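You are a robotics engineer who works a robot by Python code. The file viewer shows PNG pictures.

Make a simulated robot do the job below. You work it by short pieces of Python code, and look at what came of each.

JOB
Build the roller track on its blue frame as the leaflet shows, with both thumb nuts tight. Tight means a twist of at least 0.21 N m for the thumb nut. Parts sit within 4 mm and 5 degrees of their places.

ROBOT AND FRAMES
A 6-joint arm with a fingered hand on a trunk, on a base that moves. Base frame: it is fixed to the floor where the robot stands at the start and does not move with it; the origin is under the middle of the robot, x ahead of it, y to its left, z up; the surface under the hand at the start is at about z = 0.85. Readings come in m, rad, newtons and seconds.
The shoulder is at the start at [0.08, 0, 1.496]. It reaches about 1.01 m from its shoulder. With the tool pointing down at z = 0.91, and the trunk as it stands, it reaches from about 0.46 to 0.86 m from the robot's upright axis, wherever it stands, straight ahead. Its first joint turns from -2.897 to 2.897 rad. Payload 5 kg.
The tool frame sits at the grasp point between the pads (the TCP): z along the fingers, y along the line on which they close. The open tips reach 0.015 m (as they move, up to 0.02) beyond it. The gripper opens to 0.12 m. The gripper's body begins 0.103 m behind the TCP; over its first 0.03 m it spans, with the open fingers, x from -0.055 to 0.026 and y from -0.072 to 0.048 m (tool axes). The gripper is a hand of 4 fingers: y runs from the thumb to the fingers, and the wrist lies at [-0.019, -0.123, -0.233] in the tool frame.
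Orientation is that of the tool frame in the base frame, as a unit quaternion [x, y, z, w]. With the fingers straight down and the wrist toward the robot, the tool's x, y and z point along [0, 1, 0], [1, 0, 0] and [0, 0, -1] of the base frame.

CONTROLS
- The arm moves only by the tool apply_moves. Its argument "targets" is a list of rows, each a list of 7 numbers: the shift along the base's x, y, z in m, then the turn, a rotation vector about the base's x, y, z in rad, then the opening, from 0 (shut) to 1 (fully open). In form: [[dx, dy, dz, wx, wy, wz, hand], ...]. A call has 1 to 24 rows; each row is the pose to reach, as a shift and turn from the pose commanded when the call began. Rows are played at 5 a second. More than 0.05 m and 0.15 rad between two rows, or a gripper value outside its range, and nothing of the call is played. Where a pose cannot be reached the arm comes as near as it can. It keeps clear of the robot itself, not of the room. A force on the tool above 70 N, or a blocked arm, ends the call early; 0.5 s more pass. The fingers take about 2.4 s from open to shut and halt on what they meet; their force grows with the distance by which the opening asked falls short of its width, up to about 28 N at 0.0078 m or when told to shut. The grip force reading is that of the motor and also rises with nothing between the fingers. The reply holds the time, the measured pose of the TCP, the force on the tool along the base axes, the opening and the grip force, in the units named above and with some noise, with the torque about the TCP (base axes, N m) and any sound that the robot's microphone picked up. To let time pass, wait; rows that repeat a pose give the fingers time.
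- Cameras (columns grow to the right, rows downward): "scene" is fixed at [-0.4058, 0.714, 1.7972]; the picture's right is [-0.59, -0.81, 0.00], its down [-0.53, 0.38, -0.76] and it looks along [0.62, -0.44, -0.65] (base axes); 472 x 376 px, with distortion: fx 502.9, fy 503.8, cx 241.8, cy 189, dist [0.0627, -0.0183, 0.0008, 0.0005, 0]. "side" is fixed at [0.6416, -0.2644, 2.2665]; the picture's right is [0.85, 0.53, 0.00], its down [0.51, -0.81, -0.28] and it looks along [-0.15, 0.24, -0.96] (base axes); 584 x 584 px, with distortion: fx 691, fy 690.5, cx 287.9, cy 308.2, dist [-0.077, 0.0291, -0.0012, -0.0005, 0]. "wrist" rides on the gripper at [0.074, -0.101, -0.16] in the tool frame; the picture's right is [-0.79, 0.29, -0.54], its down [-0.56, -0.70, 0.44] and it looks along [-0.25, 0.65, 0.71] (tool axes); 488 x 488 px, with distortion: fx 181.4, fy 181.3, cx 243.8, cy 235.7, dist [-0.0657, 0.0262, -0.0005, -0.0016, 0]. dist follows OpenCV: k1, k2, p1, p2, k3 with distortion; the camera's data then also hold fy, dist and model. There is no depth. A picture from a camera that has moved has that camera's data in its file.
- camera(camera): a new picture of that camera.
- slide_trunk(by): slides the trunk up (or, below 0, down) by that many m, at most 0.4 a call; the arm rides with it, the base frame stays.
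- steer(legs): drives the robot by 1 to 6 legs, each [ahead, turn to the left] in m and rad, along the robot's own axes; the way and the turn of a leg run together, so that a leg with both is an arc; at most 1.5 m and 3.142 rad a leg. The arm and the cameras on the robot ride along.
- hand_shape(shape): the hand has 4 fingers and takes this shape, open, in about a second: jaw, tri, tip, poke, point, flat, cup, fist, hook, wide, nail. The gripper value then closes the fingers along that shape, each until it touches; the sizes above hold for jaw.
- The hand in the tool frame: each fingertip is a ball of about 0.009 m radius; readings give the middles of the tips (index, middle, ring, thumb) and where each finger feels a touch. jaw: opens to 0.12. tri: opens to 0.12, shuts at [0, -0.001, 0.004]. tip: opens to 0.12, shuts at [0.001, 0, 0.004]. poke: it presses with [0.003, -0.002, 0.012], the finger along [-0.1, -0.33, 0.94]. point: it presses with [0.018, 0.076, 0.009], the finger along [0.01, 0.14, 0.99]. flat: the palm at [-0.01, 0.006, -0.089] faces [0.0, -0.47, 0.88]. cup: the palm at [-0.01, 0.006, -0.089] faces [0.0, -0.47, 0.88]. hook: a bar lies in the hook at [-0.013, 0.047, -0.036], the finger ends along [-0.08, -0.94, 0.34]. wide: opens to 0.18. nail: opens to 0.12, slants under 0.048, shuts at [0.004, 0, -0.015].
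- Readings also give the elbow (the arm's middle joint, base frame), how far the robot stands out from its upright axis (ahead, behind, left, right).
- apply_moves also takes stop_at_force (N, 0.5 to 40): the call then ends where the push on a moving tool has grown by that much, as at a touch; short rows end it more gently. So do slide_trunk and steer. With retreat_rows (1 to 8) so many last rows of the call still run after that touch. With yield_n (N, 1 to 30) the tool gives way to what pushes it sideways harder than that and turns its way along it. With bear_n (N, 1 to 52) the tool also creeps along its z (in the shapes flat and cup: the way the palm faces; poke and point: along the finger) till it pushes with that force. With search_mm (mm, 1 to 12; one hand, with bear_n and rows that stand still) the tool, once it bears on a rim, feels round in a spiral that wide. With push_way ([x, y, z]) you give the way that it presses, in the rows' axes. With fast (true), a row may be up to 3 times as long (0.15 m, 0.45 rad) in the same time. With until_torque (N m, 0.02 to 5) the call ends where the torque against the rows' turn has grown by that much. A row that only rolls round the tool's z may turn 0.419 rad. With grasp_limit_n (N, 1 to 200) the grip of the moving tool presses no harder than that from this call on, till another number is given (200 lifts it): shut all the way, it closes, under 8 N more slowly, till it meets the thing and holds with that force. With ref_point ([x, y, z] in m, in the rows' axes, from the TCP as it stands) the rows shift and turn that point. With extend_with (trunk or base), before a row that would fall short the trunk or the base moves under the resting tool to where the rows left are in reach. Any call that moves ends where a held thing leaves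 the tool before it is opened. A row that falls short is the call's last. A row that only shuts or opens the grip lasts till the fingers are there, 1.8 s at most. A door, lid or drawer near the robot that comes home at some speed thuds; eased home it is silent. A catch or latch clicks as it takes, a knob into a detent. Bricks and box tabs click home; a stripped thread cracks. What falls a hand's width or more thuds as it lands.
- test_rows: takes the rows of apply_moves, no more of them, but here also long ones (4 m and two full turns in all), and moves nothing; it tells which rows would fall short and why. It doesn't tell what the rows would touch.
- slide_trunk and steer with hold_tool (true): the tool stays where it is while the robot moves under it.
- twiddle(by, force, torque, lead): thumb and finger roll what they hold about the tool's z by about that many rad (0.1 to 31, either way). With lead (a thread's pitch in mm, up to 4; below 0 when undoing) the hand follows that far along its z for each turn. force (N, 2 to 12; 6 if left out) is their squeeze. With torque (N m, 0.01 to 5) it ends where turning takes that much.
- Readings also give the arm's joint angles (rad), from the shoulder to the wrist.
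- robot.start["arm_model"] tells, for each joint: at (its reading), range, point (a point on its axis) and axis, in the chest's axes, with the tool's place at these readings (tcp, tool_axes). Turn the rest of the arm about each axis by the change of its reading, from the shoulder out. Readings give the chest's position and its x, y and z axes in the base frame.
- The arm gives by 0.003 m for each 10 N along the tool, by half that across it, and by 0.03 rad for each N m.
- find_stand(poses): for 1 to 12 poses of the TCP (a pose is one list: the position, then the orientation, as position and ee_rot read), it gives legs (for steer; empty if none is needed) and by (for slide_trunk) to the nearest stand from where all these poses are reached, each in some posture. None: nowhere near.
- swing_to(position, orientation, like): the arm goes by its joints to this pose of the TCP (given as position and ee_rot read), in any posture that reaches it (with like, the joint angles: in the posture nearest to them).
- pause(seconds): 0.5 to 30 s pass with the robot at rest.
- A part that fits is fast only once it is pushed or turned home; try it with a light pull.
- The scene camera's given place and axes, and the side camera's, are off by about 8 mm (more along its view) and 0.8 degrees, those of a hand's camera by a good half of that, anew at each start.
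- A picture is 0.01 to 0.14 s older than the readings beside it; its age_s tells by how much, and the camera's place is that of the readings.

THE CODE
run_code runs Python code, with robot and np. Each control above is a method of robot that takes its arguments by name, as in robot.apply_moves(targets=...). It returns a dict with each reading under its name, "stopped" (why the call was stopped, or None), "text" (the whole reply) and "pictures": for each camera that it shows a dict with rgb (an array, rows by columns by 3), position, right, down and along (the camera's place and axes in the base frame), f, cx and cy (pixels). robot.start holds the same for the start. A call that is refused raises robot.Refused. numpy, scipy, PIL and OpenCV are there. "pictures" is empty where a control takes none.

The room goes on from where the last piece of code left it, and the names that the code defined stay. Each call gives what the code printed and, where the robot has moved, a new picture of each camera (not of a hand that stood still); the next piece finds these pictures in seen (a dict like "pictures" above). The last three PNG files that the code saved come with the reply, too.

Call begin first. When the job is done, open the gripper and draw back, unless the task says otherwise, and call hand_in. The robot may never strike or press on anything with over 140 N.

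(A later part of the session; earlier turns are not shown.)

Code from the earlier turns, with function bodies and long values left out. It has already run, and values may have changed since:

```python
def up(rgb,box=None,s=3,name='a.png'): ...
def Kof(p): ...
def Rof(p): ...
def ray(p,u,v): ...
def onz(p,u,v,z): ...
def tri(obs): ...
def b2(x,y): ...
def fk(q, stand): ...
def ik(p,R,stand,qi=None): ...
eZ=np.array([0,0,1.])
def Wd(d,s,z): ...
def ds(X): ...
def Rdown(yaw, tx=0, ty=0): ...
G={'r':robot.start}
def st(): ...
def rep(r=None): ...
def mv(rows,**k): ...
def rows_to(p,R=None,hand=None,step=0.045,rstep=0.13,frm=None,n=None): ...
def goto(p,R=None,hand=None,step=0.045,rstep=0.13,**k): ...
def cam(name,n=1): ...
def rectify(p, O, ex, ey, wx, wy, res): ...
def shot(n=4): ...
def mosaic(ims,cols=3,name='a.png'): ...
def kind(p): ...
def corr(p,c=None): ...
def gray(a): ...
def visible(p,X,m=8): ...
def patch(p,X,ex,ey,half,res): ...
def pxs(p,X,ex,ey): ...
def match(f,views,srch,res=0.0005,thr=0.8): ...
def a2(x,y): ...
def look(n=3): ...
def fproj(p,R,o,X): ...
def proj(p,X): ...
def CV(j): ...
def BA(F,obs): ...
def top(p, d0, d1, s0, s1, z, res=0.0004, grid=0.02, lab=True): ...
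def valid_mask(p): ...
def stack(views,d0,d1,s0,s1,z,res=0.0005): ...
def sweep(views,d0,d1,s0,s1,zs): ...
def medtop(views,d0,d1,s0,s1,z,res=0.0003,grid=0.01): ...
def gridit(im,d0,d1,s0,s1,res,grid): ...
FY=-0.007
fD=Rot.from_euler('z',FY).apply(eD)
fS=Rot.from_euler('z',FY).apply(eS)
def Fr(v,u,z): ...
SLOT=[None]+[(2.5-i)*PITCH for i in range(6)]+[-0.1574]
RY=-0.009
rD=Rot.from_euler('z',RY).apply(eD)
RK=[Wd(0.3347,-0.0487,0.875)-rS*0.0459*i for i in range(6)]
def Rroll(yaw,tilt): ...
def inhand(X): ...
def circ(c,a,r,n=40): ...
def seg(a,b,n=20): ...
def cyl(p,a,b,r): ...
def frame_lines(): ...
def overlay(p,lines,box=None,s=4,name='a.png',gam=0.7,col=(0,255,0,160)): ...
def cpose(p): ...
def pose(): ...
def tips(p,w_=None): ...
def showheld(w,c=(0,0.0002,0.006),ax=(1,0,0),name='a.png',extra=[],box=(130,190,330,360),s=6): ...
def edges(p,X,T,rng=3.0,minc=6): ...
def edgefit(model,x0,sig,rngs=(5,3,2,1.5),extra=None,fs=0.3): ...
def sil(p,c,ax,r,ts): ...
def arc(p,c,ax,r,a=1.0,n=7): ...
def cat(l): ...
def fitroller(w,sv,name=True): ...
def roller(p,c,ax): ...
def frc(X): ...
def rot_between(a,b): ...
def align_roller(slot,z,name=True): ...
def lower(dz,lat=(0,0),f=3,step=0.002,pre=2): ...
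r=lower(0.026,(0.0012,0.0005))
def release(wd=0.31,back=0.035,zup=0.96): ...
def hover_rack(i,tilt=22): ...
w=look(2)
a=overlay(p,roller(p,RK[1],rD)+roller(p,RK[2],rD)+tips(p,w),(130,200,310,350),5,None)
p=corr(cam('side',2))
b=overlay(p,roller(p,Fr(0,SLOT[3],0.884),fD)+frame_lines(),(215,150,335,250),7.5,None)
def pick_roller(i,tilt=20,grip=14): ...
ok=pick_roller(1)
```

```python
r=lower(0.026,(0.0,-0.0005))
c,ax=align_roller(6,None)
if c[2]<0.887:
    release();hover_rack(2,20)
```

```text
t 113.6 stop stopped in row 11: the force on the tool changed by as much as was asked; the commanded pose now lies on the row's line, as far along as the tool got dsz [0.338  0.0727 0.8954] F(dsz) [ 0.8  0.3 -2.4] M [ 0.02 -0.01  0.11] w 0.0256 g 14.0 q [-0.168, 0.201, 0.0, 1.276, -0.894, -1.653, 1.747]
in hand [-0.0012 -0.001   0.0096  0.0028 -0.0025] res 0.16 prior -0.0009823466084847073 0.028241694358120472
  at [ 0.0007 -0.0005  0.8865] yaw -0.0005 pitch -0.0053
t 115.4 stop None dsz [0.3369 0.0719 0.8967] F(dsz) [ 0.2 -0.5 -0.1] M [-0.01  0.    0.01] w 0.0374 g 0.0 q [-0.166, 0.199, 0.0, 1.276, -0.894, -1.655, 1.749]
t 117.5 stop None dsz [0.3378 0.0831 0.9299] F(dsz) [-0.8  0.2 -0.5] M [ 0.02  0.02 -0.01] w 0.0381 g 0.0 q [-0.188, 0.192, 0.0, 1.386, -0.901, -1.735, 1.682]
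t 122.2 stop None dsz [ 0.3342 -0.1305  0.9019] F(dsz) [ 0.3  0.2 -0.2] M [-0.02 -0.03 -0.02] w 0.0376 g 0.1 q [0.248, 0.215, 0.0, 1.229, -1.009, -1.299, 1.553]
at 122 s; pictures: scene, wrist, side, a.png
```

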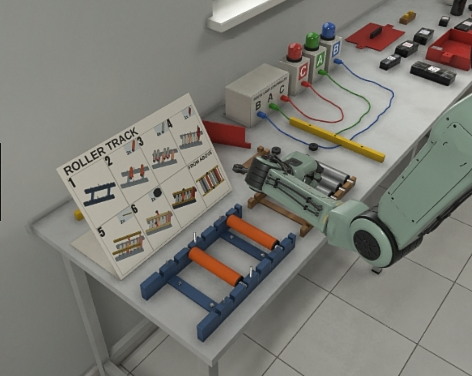

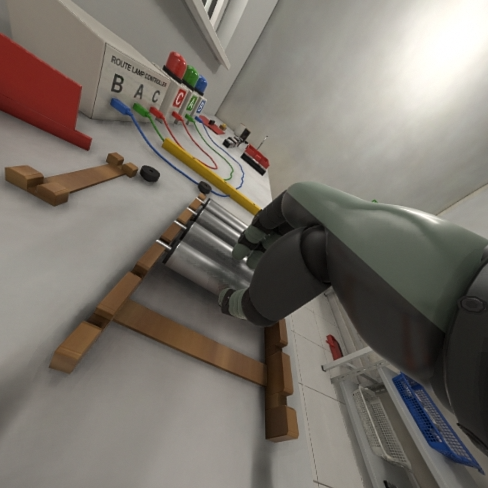

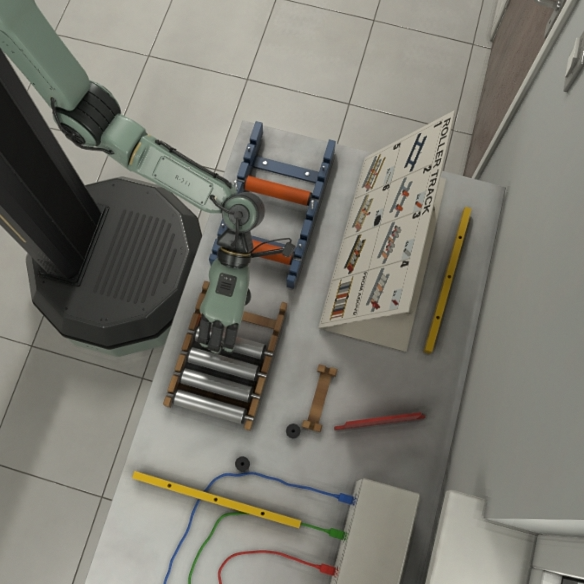

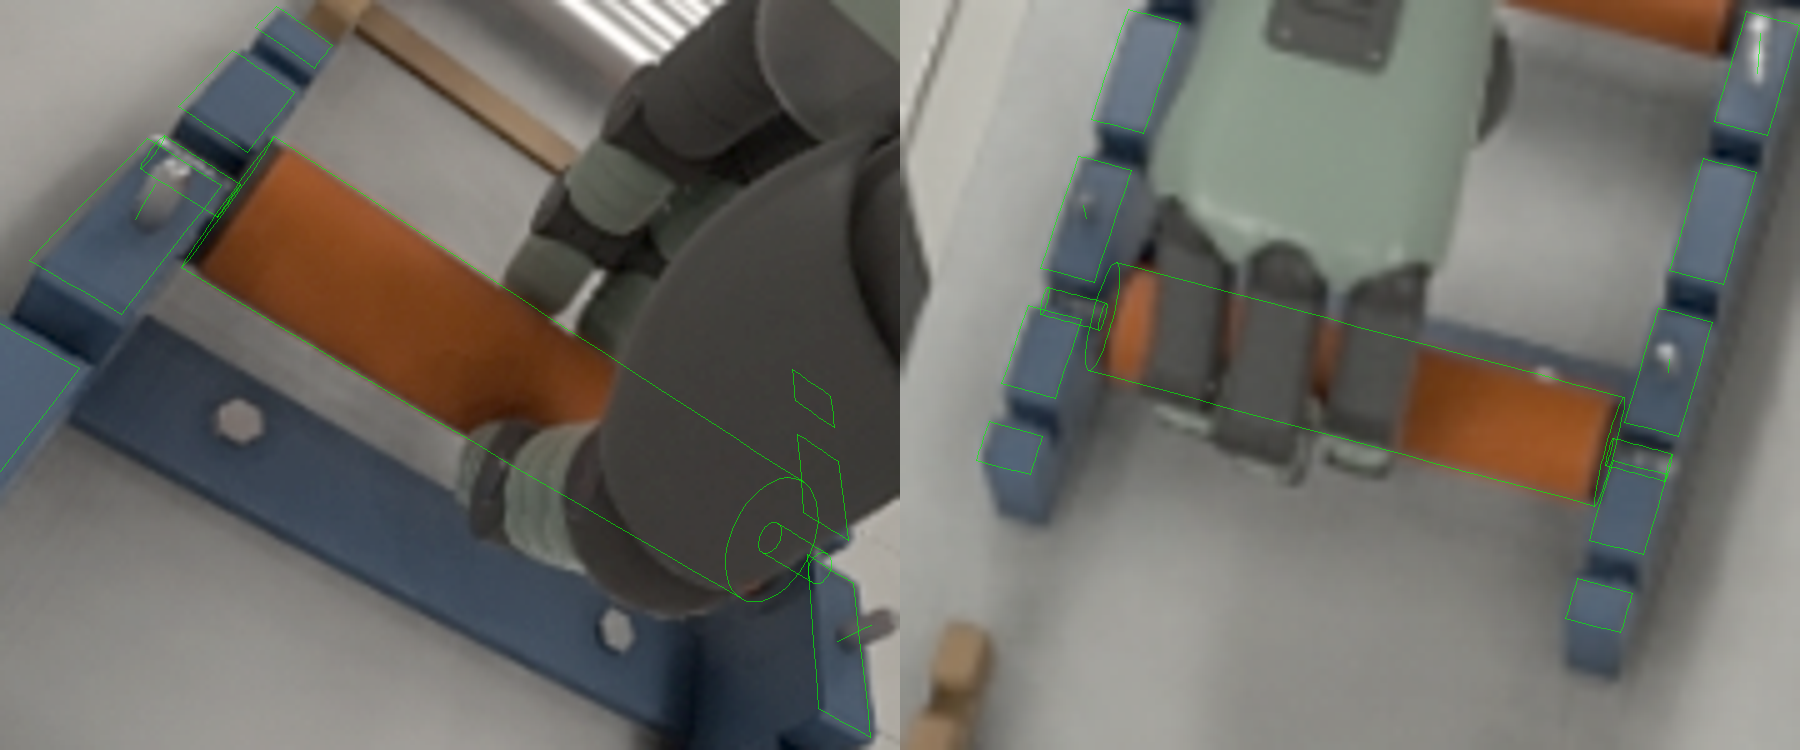

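```python
def pick_roller(i,tilt=20,grip=14,zin=0.003):
    R=Rroll(RY,tilt);X=RK[i]+[0,0,-0.0007]
    goto(X-R@[0,0.001,0.02],R,hand=0.3,step=0.01,stop_at_force=3);print(inhand(X))
    r=goto(X-R@[0,0.001,zin],R,step=0.003,stop_at_force=3);rep();ih=inhand(X);print(ih)
    if ih[2]>zin+0.004: print('too shallow');return False
    r=mv([[0,0,0,0,0,0,0.0]]*3,grasp_limit_n=grip);rep();print(r['fingertips'],r.get('touch'))
    if len([t for t in r.get('touch') or [] if t])<3: return False
    r=mv([[0,0,0.004*(i+1),0,0,0,0] for i in range(4)]);rep();print(r['fingertips'],r.get('touch'))
    if r['stopped'] or r['width']<0.021: return False
    r=mv([[0,0,0.016*(i+1),0,0,0,0] for i in range(4)]);rep();print(r['fingertips'],r.get('touch'))
    return r['stopped'] is None and r['width']>0.02
ok=pick_roller(2,22);print(ok)
w=look(2);showheld(w)
```

```text
[-0.0006  0.      0.0201]
t 124.8 stop None dsz [ 0.3338 -0.1397  0.8784] F(dsz) [0.  1.8 2.8] M [-0.06  0.02 -0.01] w 0.038 g 0.2 q [0.255, 0.241, 0.0, 1.096, -1.073, -1.243, 1.651]
[ 0.0003 -0.0012  0.0048]
t 126.2 stop None dsz [ 0.3334 -0.1402  0.8773] F(dsz) [-0.7 -0.3  0.4] M [0.01 0.03 0.05] w 0.0268 g 14.2 q [0.257, 0.241, 0.0, 1.094, -1.072, -1.241, 1.649]
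[[0.0087, 0.0217, 0.0043], [-0.0137, 0.0215, 0.0038], [-0.0339, 0.0199, 0.0014], [0.0001, -0.0247, 0.003]] [[0.0087, 0.0147, 0.0044], [-0.014, 0.0144, 0.0037], [-0.0352, 0.0131, 0.002], [-0.0001, -0.0191, 0.0045]]
t 127.5 stop None dsz [ 0.3324 -0.1408  0.8945] F(dsz) [-1.   0.3 -2.2] M [-0.02 -0.01 -0.01] w 0.0262 g 13.8 q [0.257, 0.227, 0.0, 1.164, -1.056, -1.269, 1.599]
[[0.0087, 0.0217, 0.0043], [-0.0137, 0.0215, 0.0038], [-0.036, 0.0195, 0.0004], [0.0016, -0.0248, 0.0034]] [[0.0072, 0.0144, 0.0038], [-0.0145, 0.013, 0.004], [-0.0347, 0.0121, 0.0022], [0.0002, -0.0179, 0.0041]]
t 128.6 stop None dsz [ 0.3321 -0.1403  0.9587] F(dsz) [-0.2  0.7 -1.8] M [-0.06 -0.01 -0.02] w 0.0271 g 14.0 q [0.257, 0.192, 0.0, 1.403, -1.011, -1.372, 1.419]
[[0.0087, 0.0217, 0.0043], [-0.0137, 0.0215, 0.0038], [-0.036, 0.0195, 0.0004], [0.0016, -0.0248, 0.0034]] [[0.0078, 0.0135, 0.0036], [-0.0138, 0.0133, 0.0037], [-0.0348, 0.0121, 0.0017], [-0.0003, -0.018, 0.0041]]
True
at 129 s; pictures: scene, wrist, side, a.png
```

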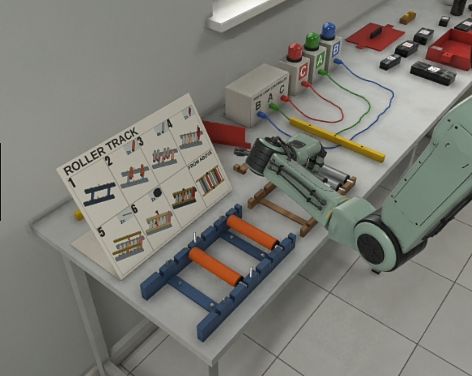

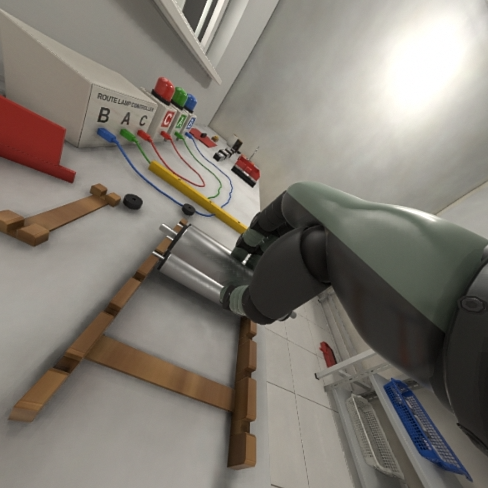

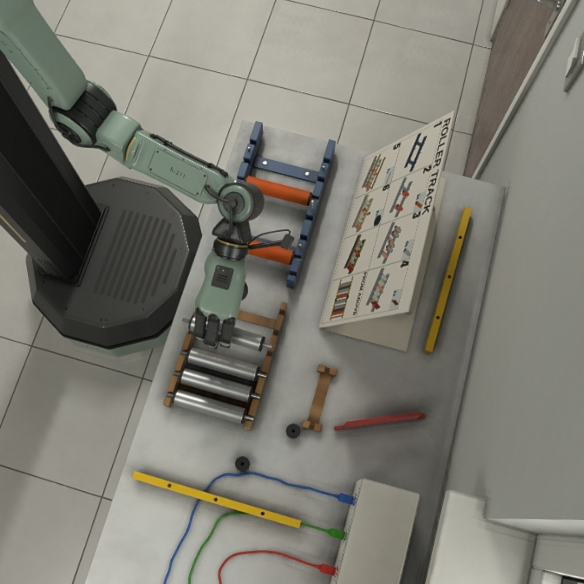

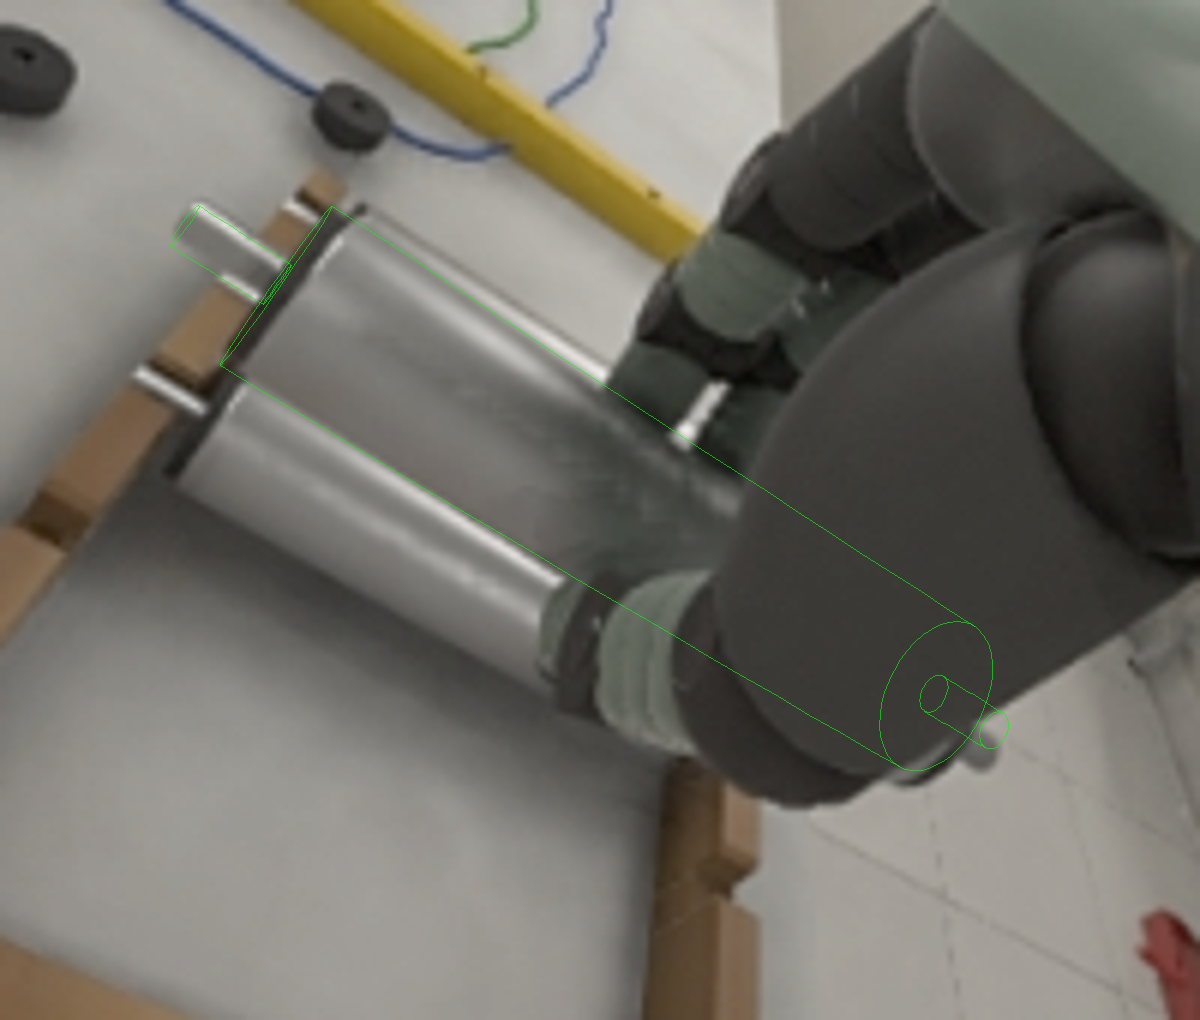

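```python
def fitroller(w,sv,name=True):
    P_,R=cpose(w);pw=corr(w);ps=corr(sv);ft=np.array(G['r']['fingertips'])
    k=np.polyfit(ft[:3,0],ft[:3,1],1);yc=(k[1]+ft[3,1])/2
    def geo(x):
        ax=R@np.array([1,x[3],x[4]]);return P_+R@x[:3],ax/np.linalg.norm(ax)
    def model(x):
        c,ax=geo(x)
        return [(pw,*cat([sil(pw,c,ax,0.016,np.r_[np.linspace(0.02,0.068,10),0.0735,0.074,0.0745]),sil(pw,c,ax,0.004,np.linspace(0.08,0.09,3)),arc(pw,c+ax*0.0725,ax,0.016),arc(pw,c+ax*0.093,ax,0.004,0.7,3)])),
                (ps,*cat([sil(ps,c,ax,0.016,np.r_[np.linspace(0.022,0.068,8),-0.069,-0.067,-0.065]),arc(ps,c+ax*0.0725,ax,0.016)]))]
    x,e=edgefit(model,[0,yc+0.0005,G.get('zin',0.007),k[0]-0.01,0],np.array([.002,.0007,.002,.012,.03]),(2.5,2,1.5))
    c,ax=geo(x);print('in hand',x,'res',round(e,2),'prior',round(yc,4),round(k[0],3))
    if name:
        uv=proj(ps,c)[0].astype(int)
        a=overlay(pw,roller(pw,c,ax)+frame_lines(),(130,200,310,350),5,None,col=(0,255,0,120));b=overlay(ps,roller(ps,c,ax)+frame_lines(),(uv[0]-60,uv[1]-50,uv[0]+60,uv[1]+50),7.5,None,col=(0,255,0,120));mosaic([a,b],2,'a.png')
    return x,c,ax
R=Rroll(FY,20);goto(Fr(0,SLOT[2],0.95),R,step=0.035);rep();goto(Fr(0,SLOT[2],0.928),R,step=0.02)
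align_roller(2,None)
```

```text
t 132.1 stop None dsz [0.3373 0.2635 0.951 ] F(dsz) [ 0.7  1.3 -1.8] M [ 0.02  0.02 -0.01] w 0.0263 g 14.0 q [-0.564, 0.393, 0.0, 1.108, -0.892, -2.0, 1.969]
in hand [-0.001  -0.002   0.0065  0.0361 -0.0003] res 0.26 prior -0.0016 0.08
  at [-0.0016 -0.002   0.9197] yaw -0.0329 pitch 0.0132
at 133 s; pictures: scene, wrist, side, a.png
```

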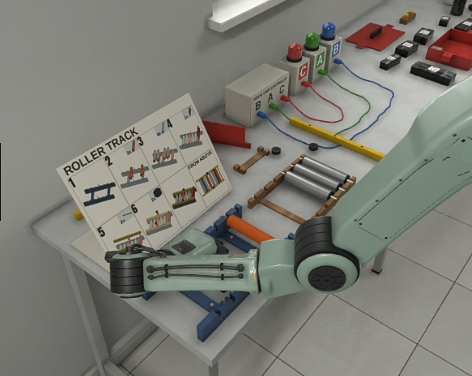

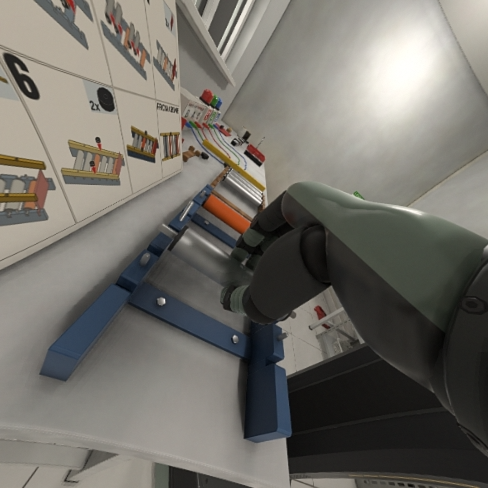

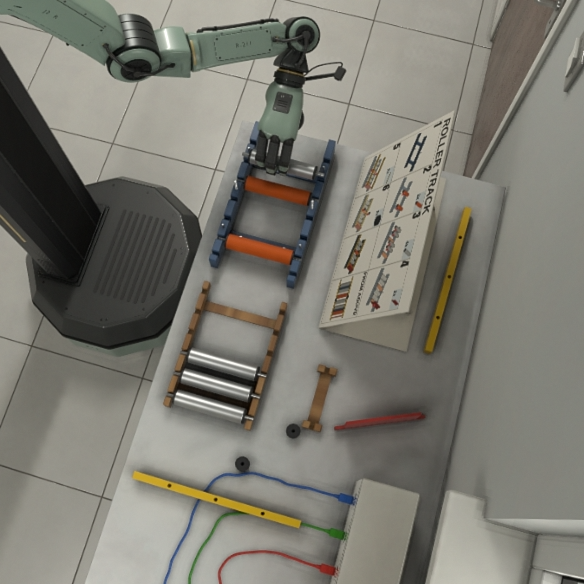

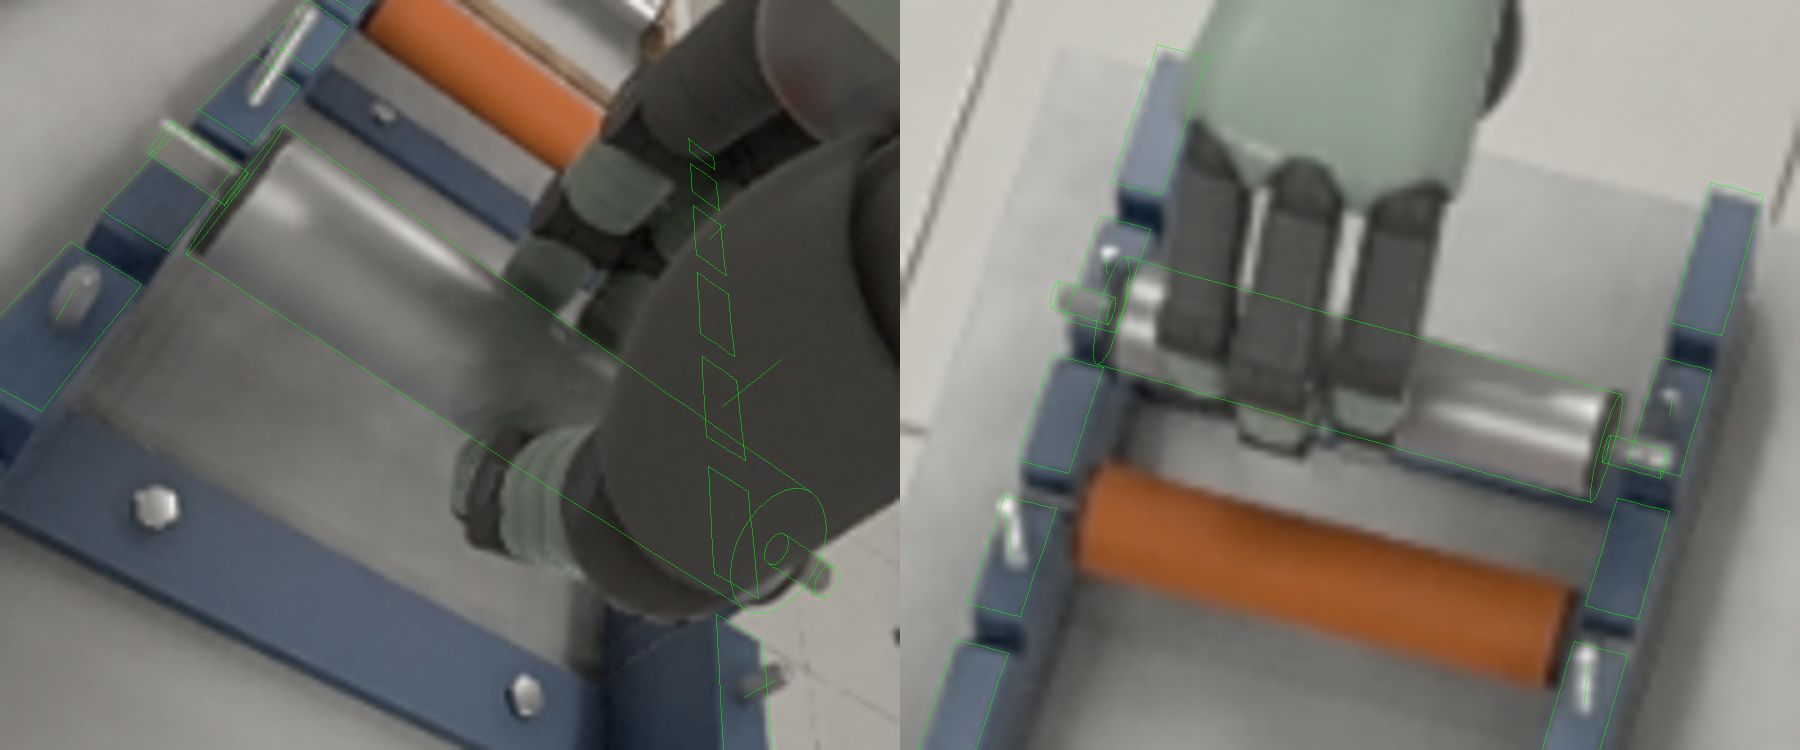

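```python
align_roller(2,0.904,False);align_roller(2,None)
```

```text
in hand [-0.0009 -0.002   0.0063  0.0333 -0.0032] res 0.26 prior -0.0016 0.08
  at [-0.0015 -0.0019  0.9199] yaw -0.0292 pitch 0.015
t 134.9 stop None dsz [0.3388 0.2642 0.9105] F(dsz) [ 0.2 -0.5 -1.6] M [-0.02  0.01 -0.01] w 0.0266 g 14.2 q [-0.564, 0.419, 0.0, 0.951, -0.85, -1.902, 2.046]
in hand [-0.0006 -0.0011  0.0065  0.0407  0.0128] res 0.14 prior -0.0017 0.077
  at [ 0.0006 -0.0009  0.9053] yaw -0.0159 pitch -0.0162
at 135 s; pictures: scene, wrist, side, a.png
```

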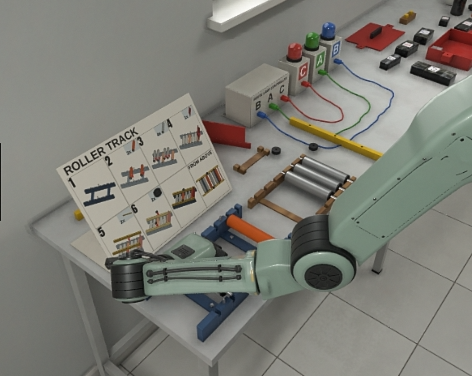

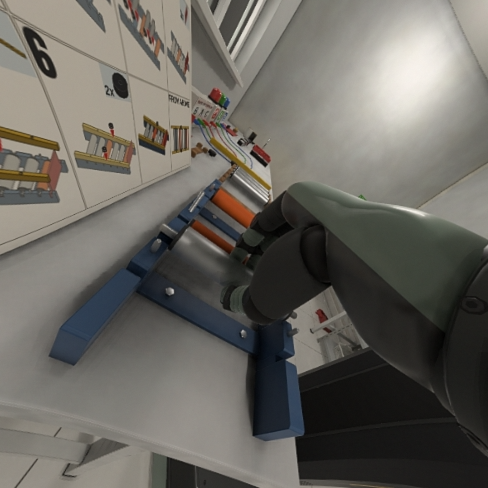

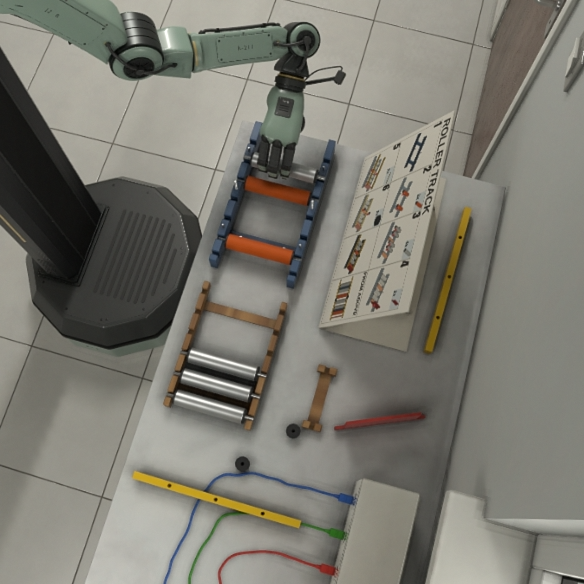

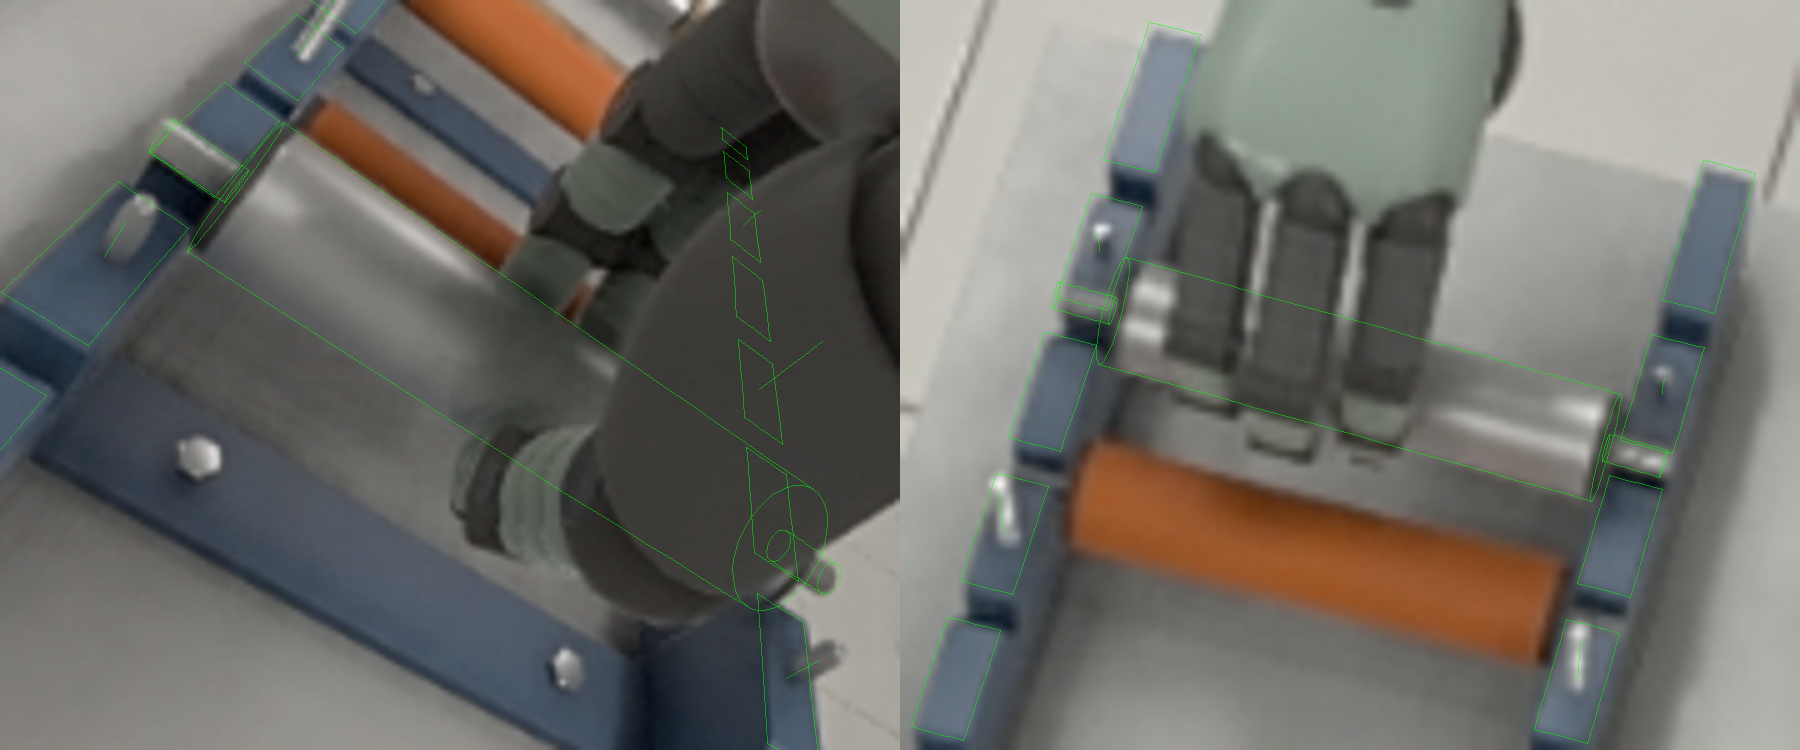

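```python
mv([np.r_[0.0008*fS,0.012*eZ-0.008*fS,0]])
r=lower(0.026)
c,ax=align_roller(2,None)
```

```text
t 138.8 stop stopped in row 12: the force on the tool changed by as much as was asked; the commanded pose now lies on the row's line, as far along as the tool got dsz [0.3392 0.2645 0.8911] F(dsz) [ 0.  -0.9 -2.3] M [-0.02  0.01 -0.01] w 0.0267 g 13.8 q [-0.569, 0.435, 0.0, 0.867, -0.84, -1.847, 2.107]
in hand [-0.0011 -0.0009  0.0069  0.0396  0.0077] res 0.1 prior -0.0014 0.026
  at [ 0.0012 -0.0006  0.8849] yaw -0.0033 pitch -0.0002
at 139 s; pictures: scene, wrist, side, a.png
```

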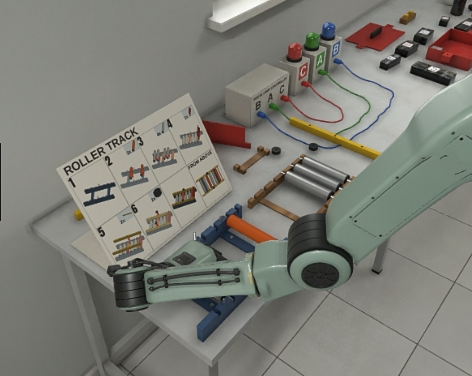

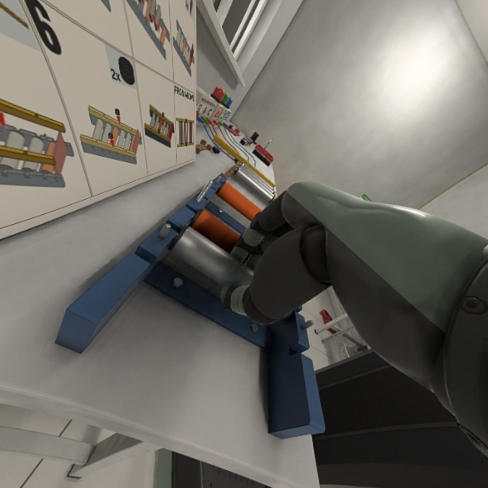

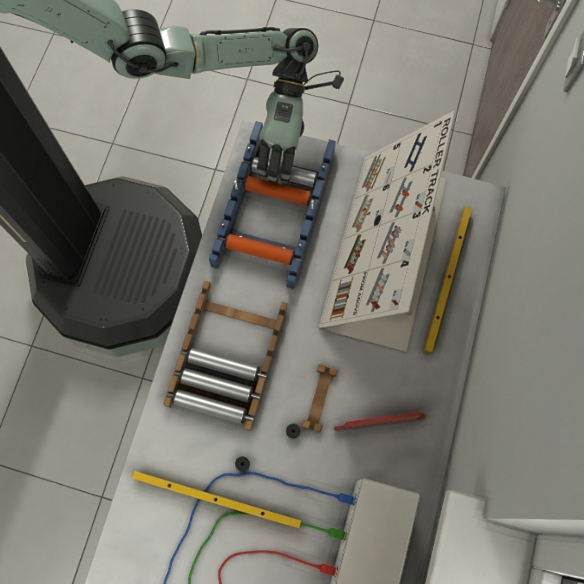

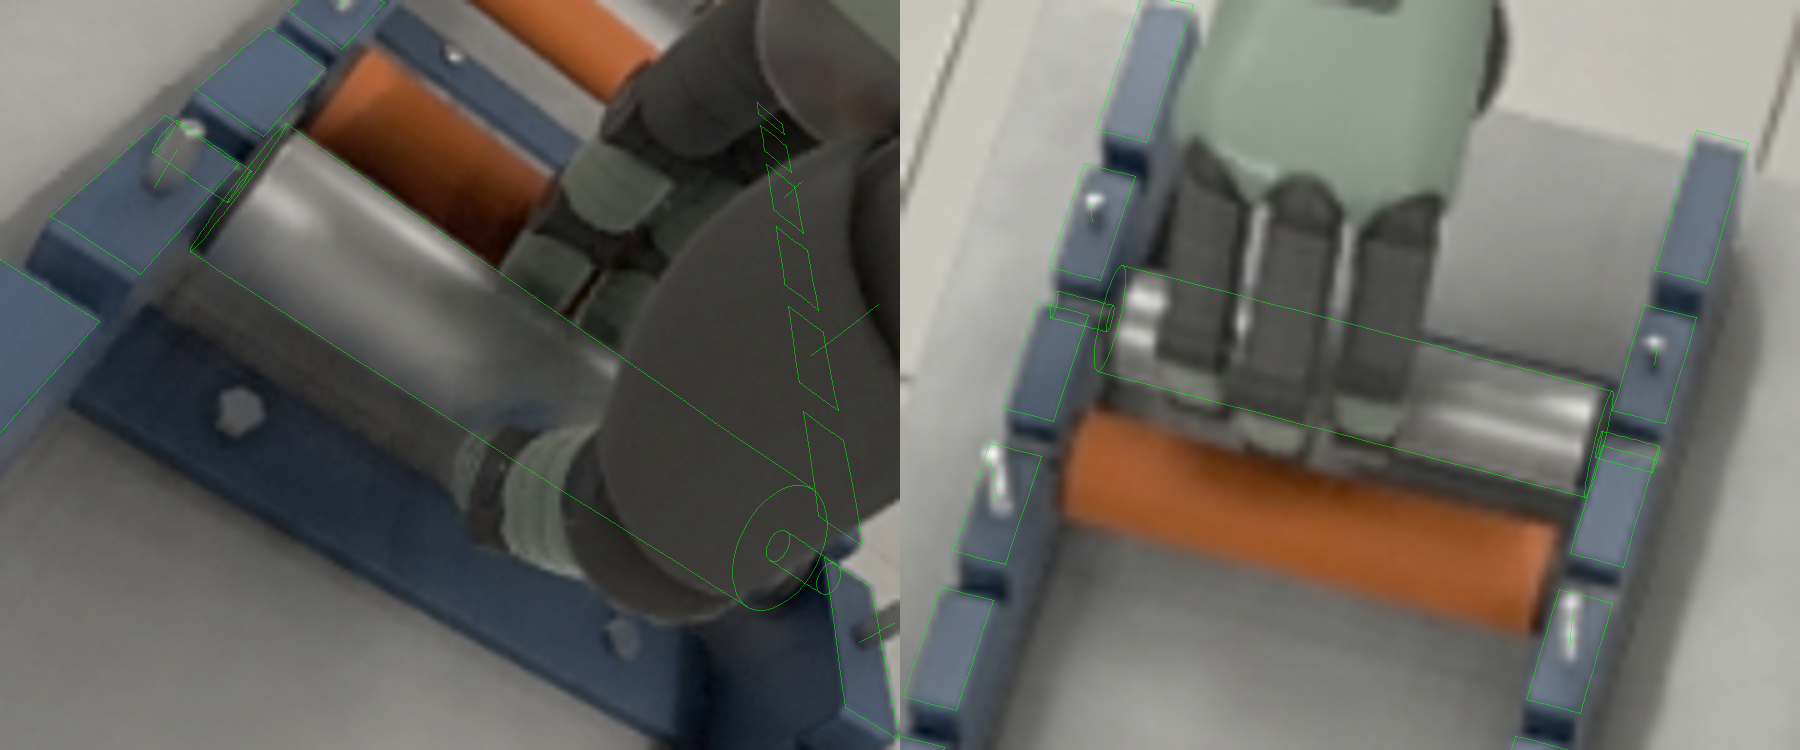

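```python
mv([np.r_[-0.0007*fD+[0,0,-0.0005],0,0,0,0]])
release(0.295,0.035,0.95)
for t in (15,20):
    for z in (0.89,0.925,0.935): print(t,z,ik(Fr(0,SLOT[1],z),Rroll(FY+0.04,t),st(),G['r']['joint angles'])[1:])
hover_rack(3,22)
ok=pick_roller(3,22);print(ok)
if ok:
    R=Rroll(FY+0.025,19);goto(Fr(0,SLOT[2],0.95),R,step=0.035);rep();goto(Fr(0,SLOT[1],0.93),R,step=0.02);rep();goto(Fr(0,SLOT[1],0.922),R,step=0.02)
    align_roller(1,None)
```

```text
t 140.9 stop None dsz [0.3373 0.2671 0.891 ] F(dsz) [ 0.9  0.1 -0.4] M [0.   0.   0.01] w 0.0353 g 0.1 q [-0.571, 0.433, 0.0, 0.866, -0.838, -1.847, 2.11]
t 142.7 stop None dsz [0.3377 0.2773 0.924 ] F(dsz) [0.4 0.4 0.1] M [-0.01  0.   -0.01] w 0.0353 g 0.0 q [-0.59, 0.415, 0.0, 0.997, -0.857, -1.934, 2.033]
15 0.89 (np.float64(3.100366056246242e-14), np.float64(0.16873400555964624))
15 0.925 (np.float64(1.1470372793538771e-13), np.float64(0.07221873539310963))
15 0.935 (np.float64(9.090549342009659e-15), np.float64(0.04773110054406193))
20 0.89 (np.float64(3.3567809293805198e-09), np.float64(0.17841019811166436))
20 0.925 (np.float64(1.2378776004278154e-10), np.float64(0.06881228188485866))
20 0.935 (np.float64(3.846923262335973e-12), np.float64(0.042962696338032735))
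t 147.4 stop None dsz [ 0.3325 -0.1764  0.9028] F(dsz) [-0.9 -0.6 -0.9] M [-0.02  0.01 -0.03] w 0.0359 g 0.0 q [0.328, 0.248, 0.0, 1.161, -1.058, -1.215, 1.553]
[-0.0007  0.0018  0.0193]
t 150.2 stop stopped in row 6: the force on the tool changed by as much as was asked; the commanded pose now lies on the row's line, as far along as the tool got dsz [ 0.3332 -0.1865  0.88  ] F(dsz) [-0.1  0.4  0.7] M [-0.03 -0.   -0.01] w 0.0358 g 0.0 q [0.349, 0.283, 0.0, 1.035, -1.087, -1.155, 1.627]
[-0.0002 -0.0006  0.0064]
t 151.7 stop None dsz [ 0.3329 -0.1851  0.8797] F(dsz) [-0.   0.3  0.6] M [-0.01  0.08  0.03] w 0.0258 g 13.9 q [0.347, 0.281, 0.0, 1.04, -1.087, -1.155, 1.623]
[[0.0086, 0.0203, 0.0047], [-0.0147, 0.0212, 0.0043], [-0.036, 0.0202, 0.0014], [-0.0002, -0.0254, 0.0027]] [[0.0079, 0.0143, 0.0062], [-0.0149, 0.0138, 0.0054], [-0.036, 0.0128, 0.0016], [0.0006, -0.0172, 0.004]]
t 152.8 stop None dsz [ 0.3319 -0.1861  0.8938] F(dsz) [-0.6  0.4 -1.6] M [0.02 0.   0.01] w 0.0253 g 14.0 q [0.349, 0.264, 0.0, 1.112, -1.066, -1.182, 1.571]
[[0.0086, 0.0203, 0.0047], [-0.0147, 0.0212, 0.0043], [-0.0351, 0.0189, 0.001], [0.0002, -0.0248, 0.0041]] [[0.0077, 0.0135, 0.0055], [-0.0148, 0.0128, 0.0065], [-0.0355, 0.0115, 0.0022], [0.0003, -0.018, 0.0041]]
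t 154.1 stop None dsz [ 0.3324 -0.1849  0.9596] F(dsz) [ 0.1  0.4 -1.5] M [ 0.02 -0.04  0.  ] w 0.0253 g 14.0 q [0.349, 0.227, 0.0, 1.358, -1.002, -1.29, 1.382]
[[0.0086, 0.0203, 0.0047], [-0.0147, 0.0212, 0.0043], [-0.0351, 0.0189, 0.001], [0.0002, -0.0248, 0.0041]] [[0.0077, 0.0133, 0.0063], [-0.0148, 0.013, 0.006], [-0.035, 0.0117, 0.0023], [0.0005, -0.0181, 0.004]]
True
t 157.1 stop None dsz [0.3381 0.2648 0.9489] F(dsz) [ 0.3  0.  -1.5] M [0.   0.04 0.01] w 0.0268 g 13.8 q [-0.565, 0.379, 0.0, 1.136, -0.887, -1.988, 1.948]
t 158.3 stop None dsz [0.3364 0.3113 0.9301] F(dsz) [ 0.2  0.2 -1.9] M [ 0.02 -0.04  0.03] w 0.0265 g 14.1 q [-0.635, 0.468, 0.0, 0.942, -0.815, -1.963, 2.089]
in hand [-0.0016 -0.002   0.0085  0.0234  0.0247] res 0.2 prior -0.0018 0.038
  at [-0.0013 -0.001   0.9117] yaw -0.0045 pitch -0.0224
at 159 s; pictures: scene, wrist, side, a.png
```

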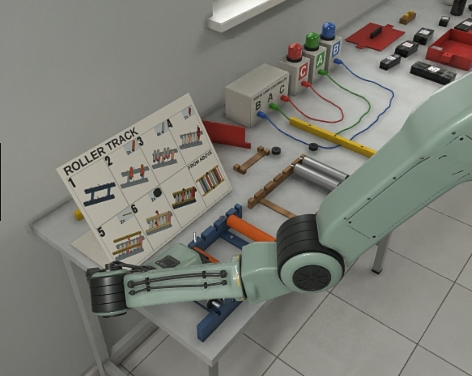

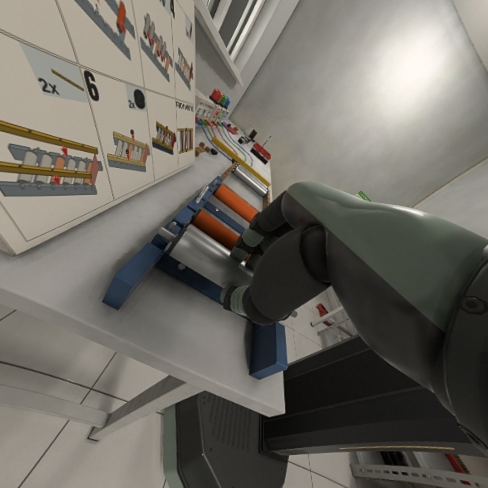

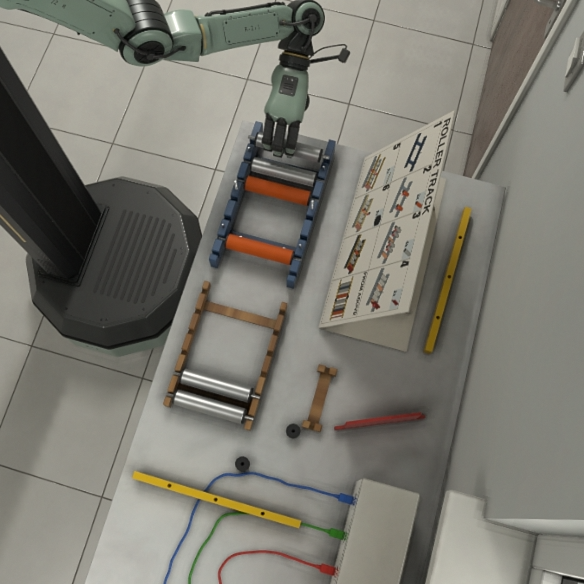

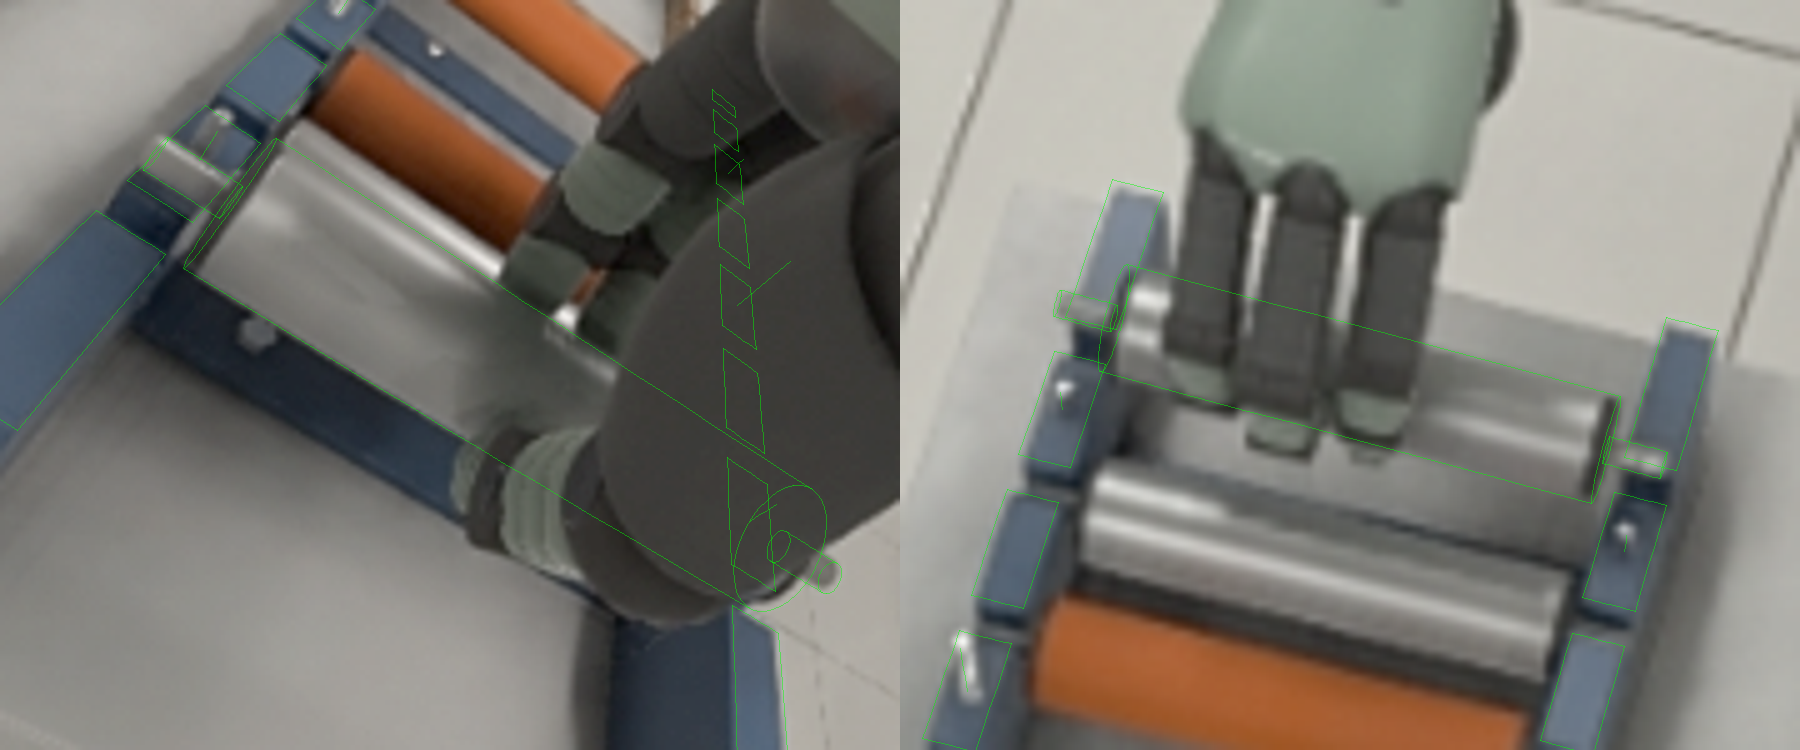

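```python
def finish_roller(slot):
    align_roller(slot,0.904,False);c,ax=align_roller(slot,None,False)
    e=frc(c)-[0,SLOT[slot],0]
    mv([np.r_[-0.7*(e[0]*fD+e[1]*fS),0.7*(-(ax@fS)*eZ+ax[2]*fS),0]])
    r=lower(0.026)
    c,ax=align_roller(slot,None);return c,ax
c,ax=finish_roller(1)
if c[2]<0.887 and abs(ax[2])<0.02:
    release(0.295,0.035,0.93);goto(Fr(0,SLOT[2],0.95));hover_rack(4,22)
```

```text
in hand [-0.0016 -0.002   0.0084  0.0222  0.023 ] res 0.19 prior -0.0018 0.038
  at [-0.0012 -0.0009  0.9122] yaw -0.0028 pitch -0.021
t 160.7 stop None dsz [0.3393 0.3123 0.9132] F(dsz) [-0.6  0.2 -2.2] M [ 0.01 -0.01  0.05] w 0.0265 g 13.8 q [-0.644, 0.492, 0.0, 0.841, -0.81, -1.909, 2.154]
in hand [-0.0014 -0.0016  0.0094  0.0204  0.0173] res 0.12 prior -0.0018 0.038
  at [ 0.0002 -0.001   0.9051] yaw 0.0078 pitch 0.003
t 164.6 stop stopped in row 12: the force on the tool changed by as much as was asked; the commanded pose now lies on the row's line, as far along as the tool got dsz [0.3375 0.3139 0.8954] F(dsz) [ 0.9 -0.6 -0.3] M [ 0.01  0.1  -0.02] w 0.0253 g 13.7 q [-0.642, 0.532, 0.0, 0.71, -0.784, -1.854, 2.225]
in hand [-0.0002 -0.0032  0.0113  0.0868 -0.0453] res 0.37 prior -0.0017 0.065
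  at [ 0.0008 -0.      0.8828] yaw -0.0452 pitch 0.0834
at 165 s; pictures: scene, wrist, side, a.png
```

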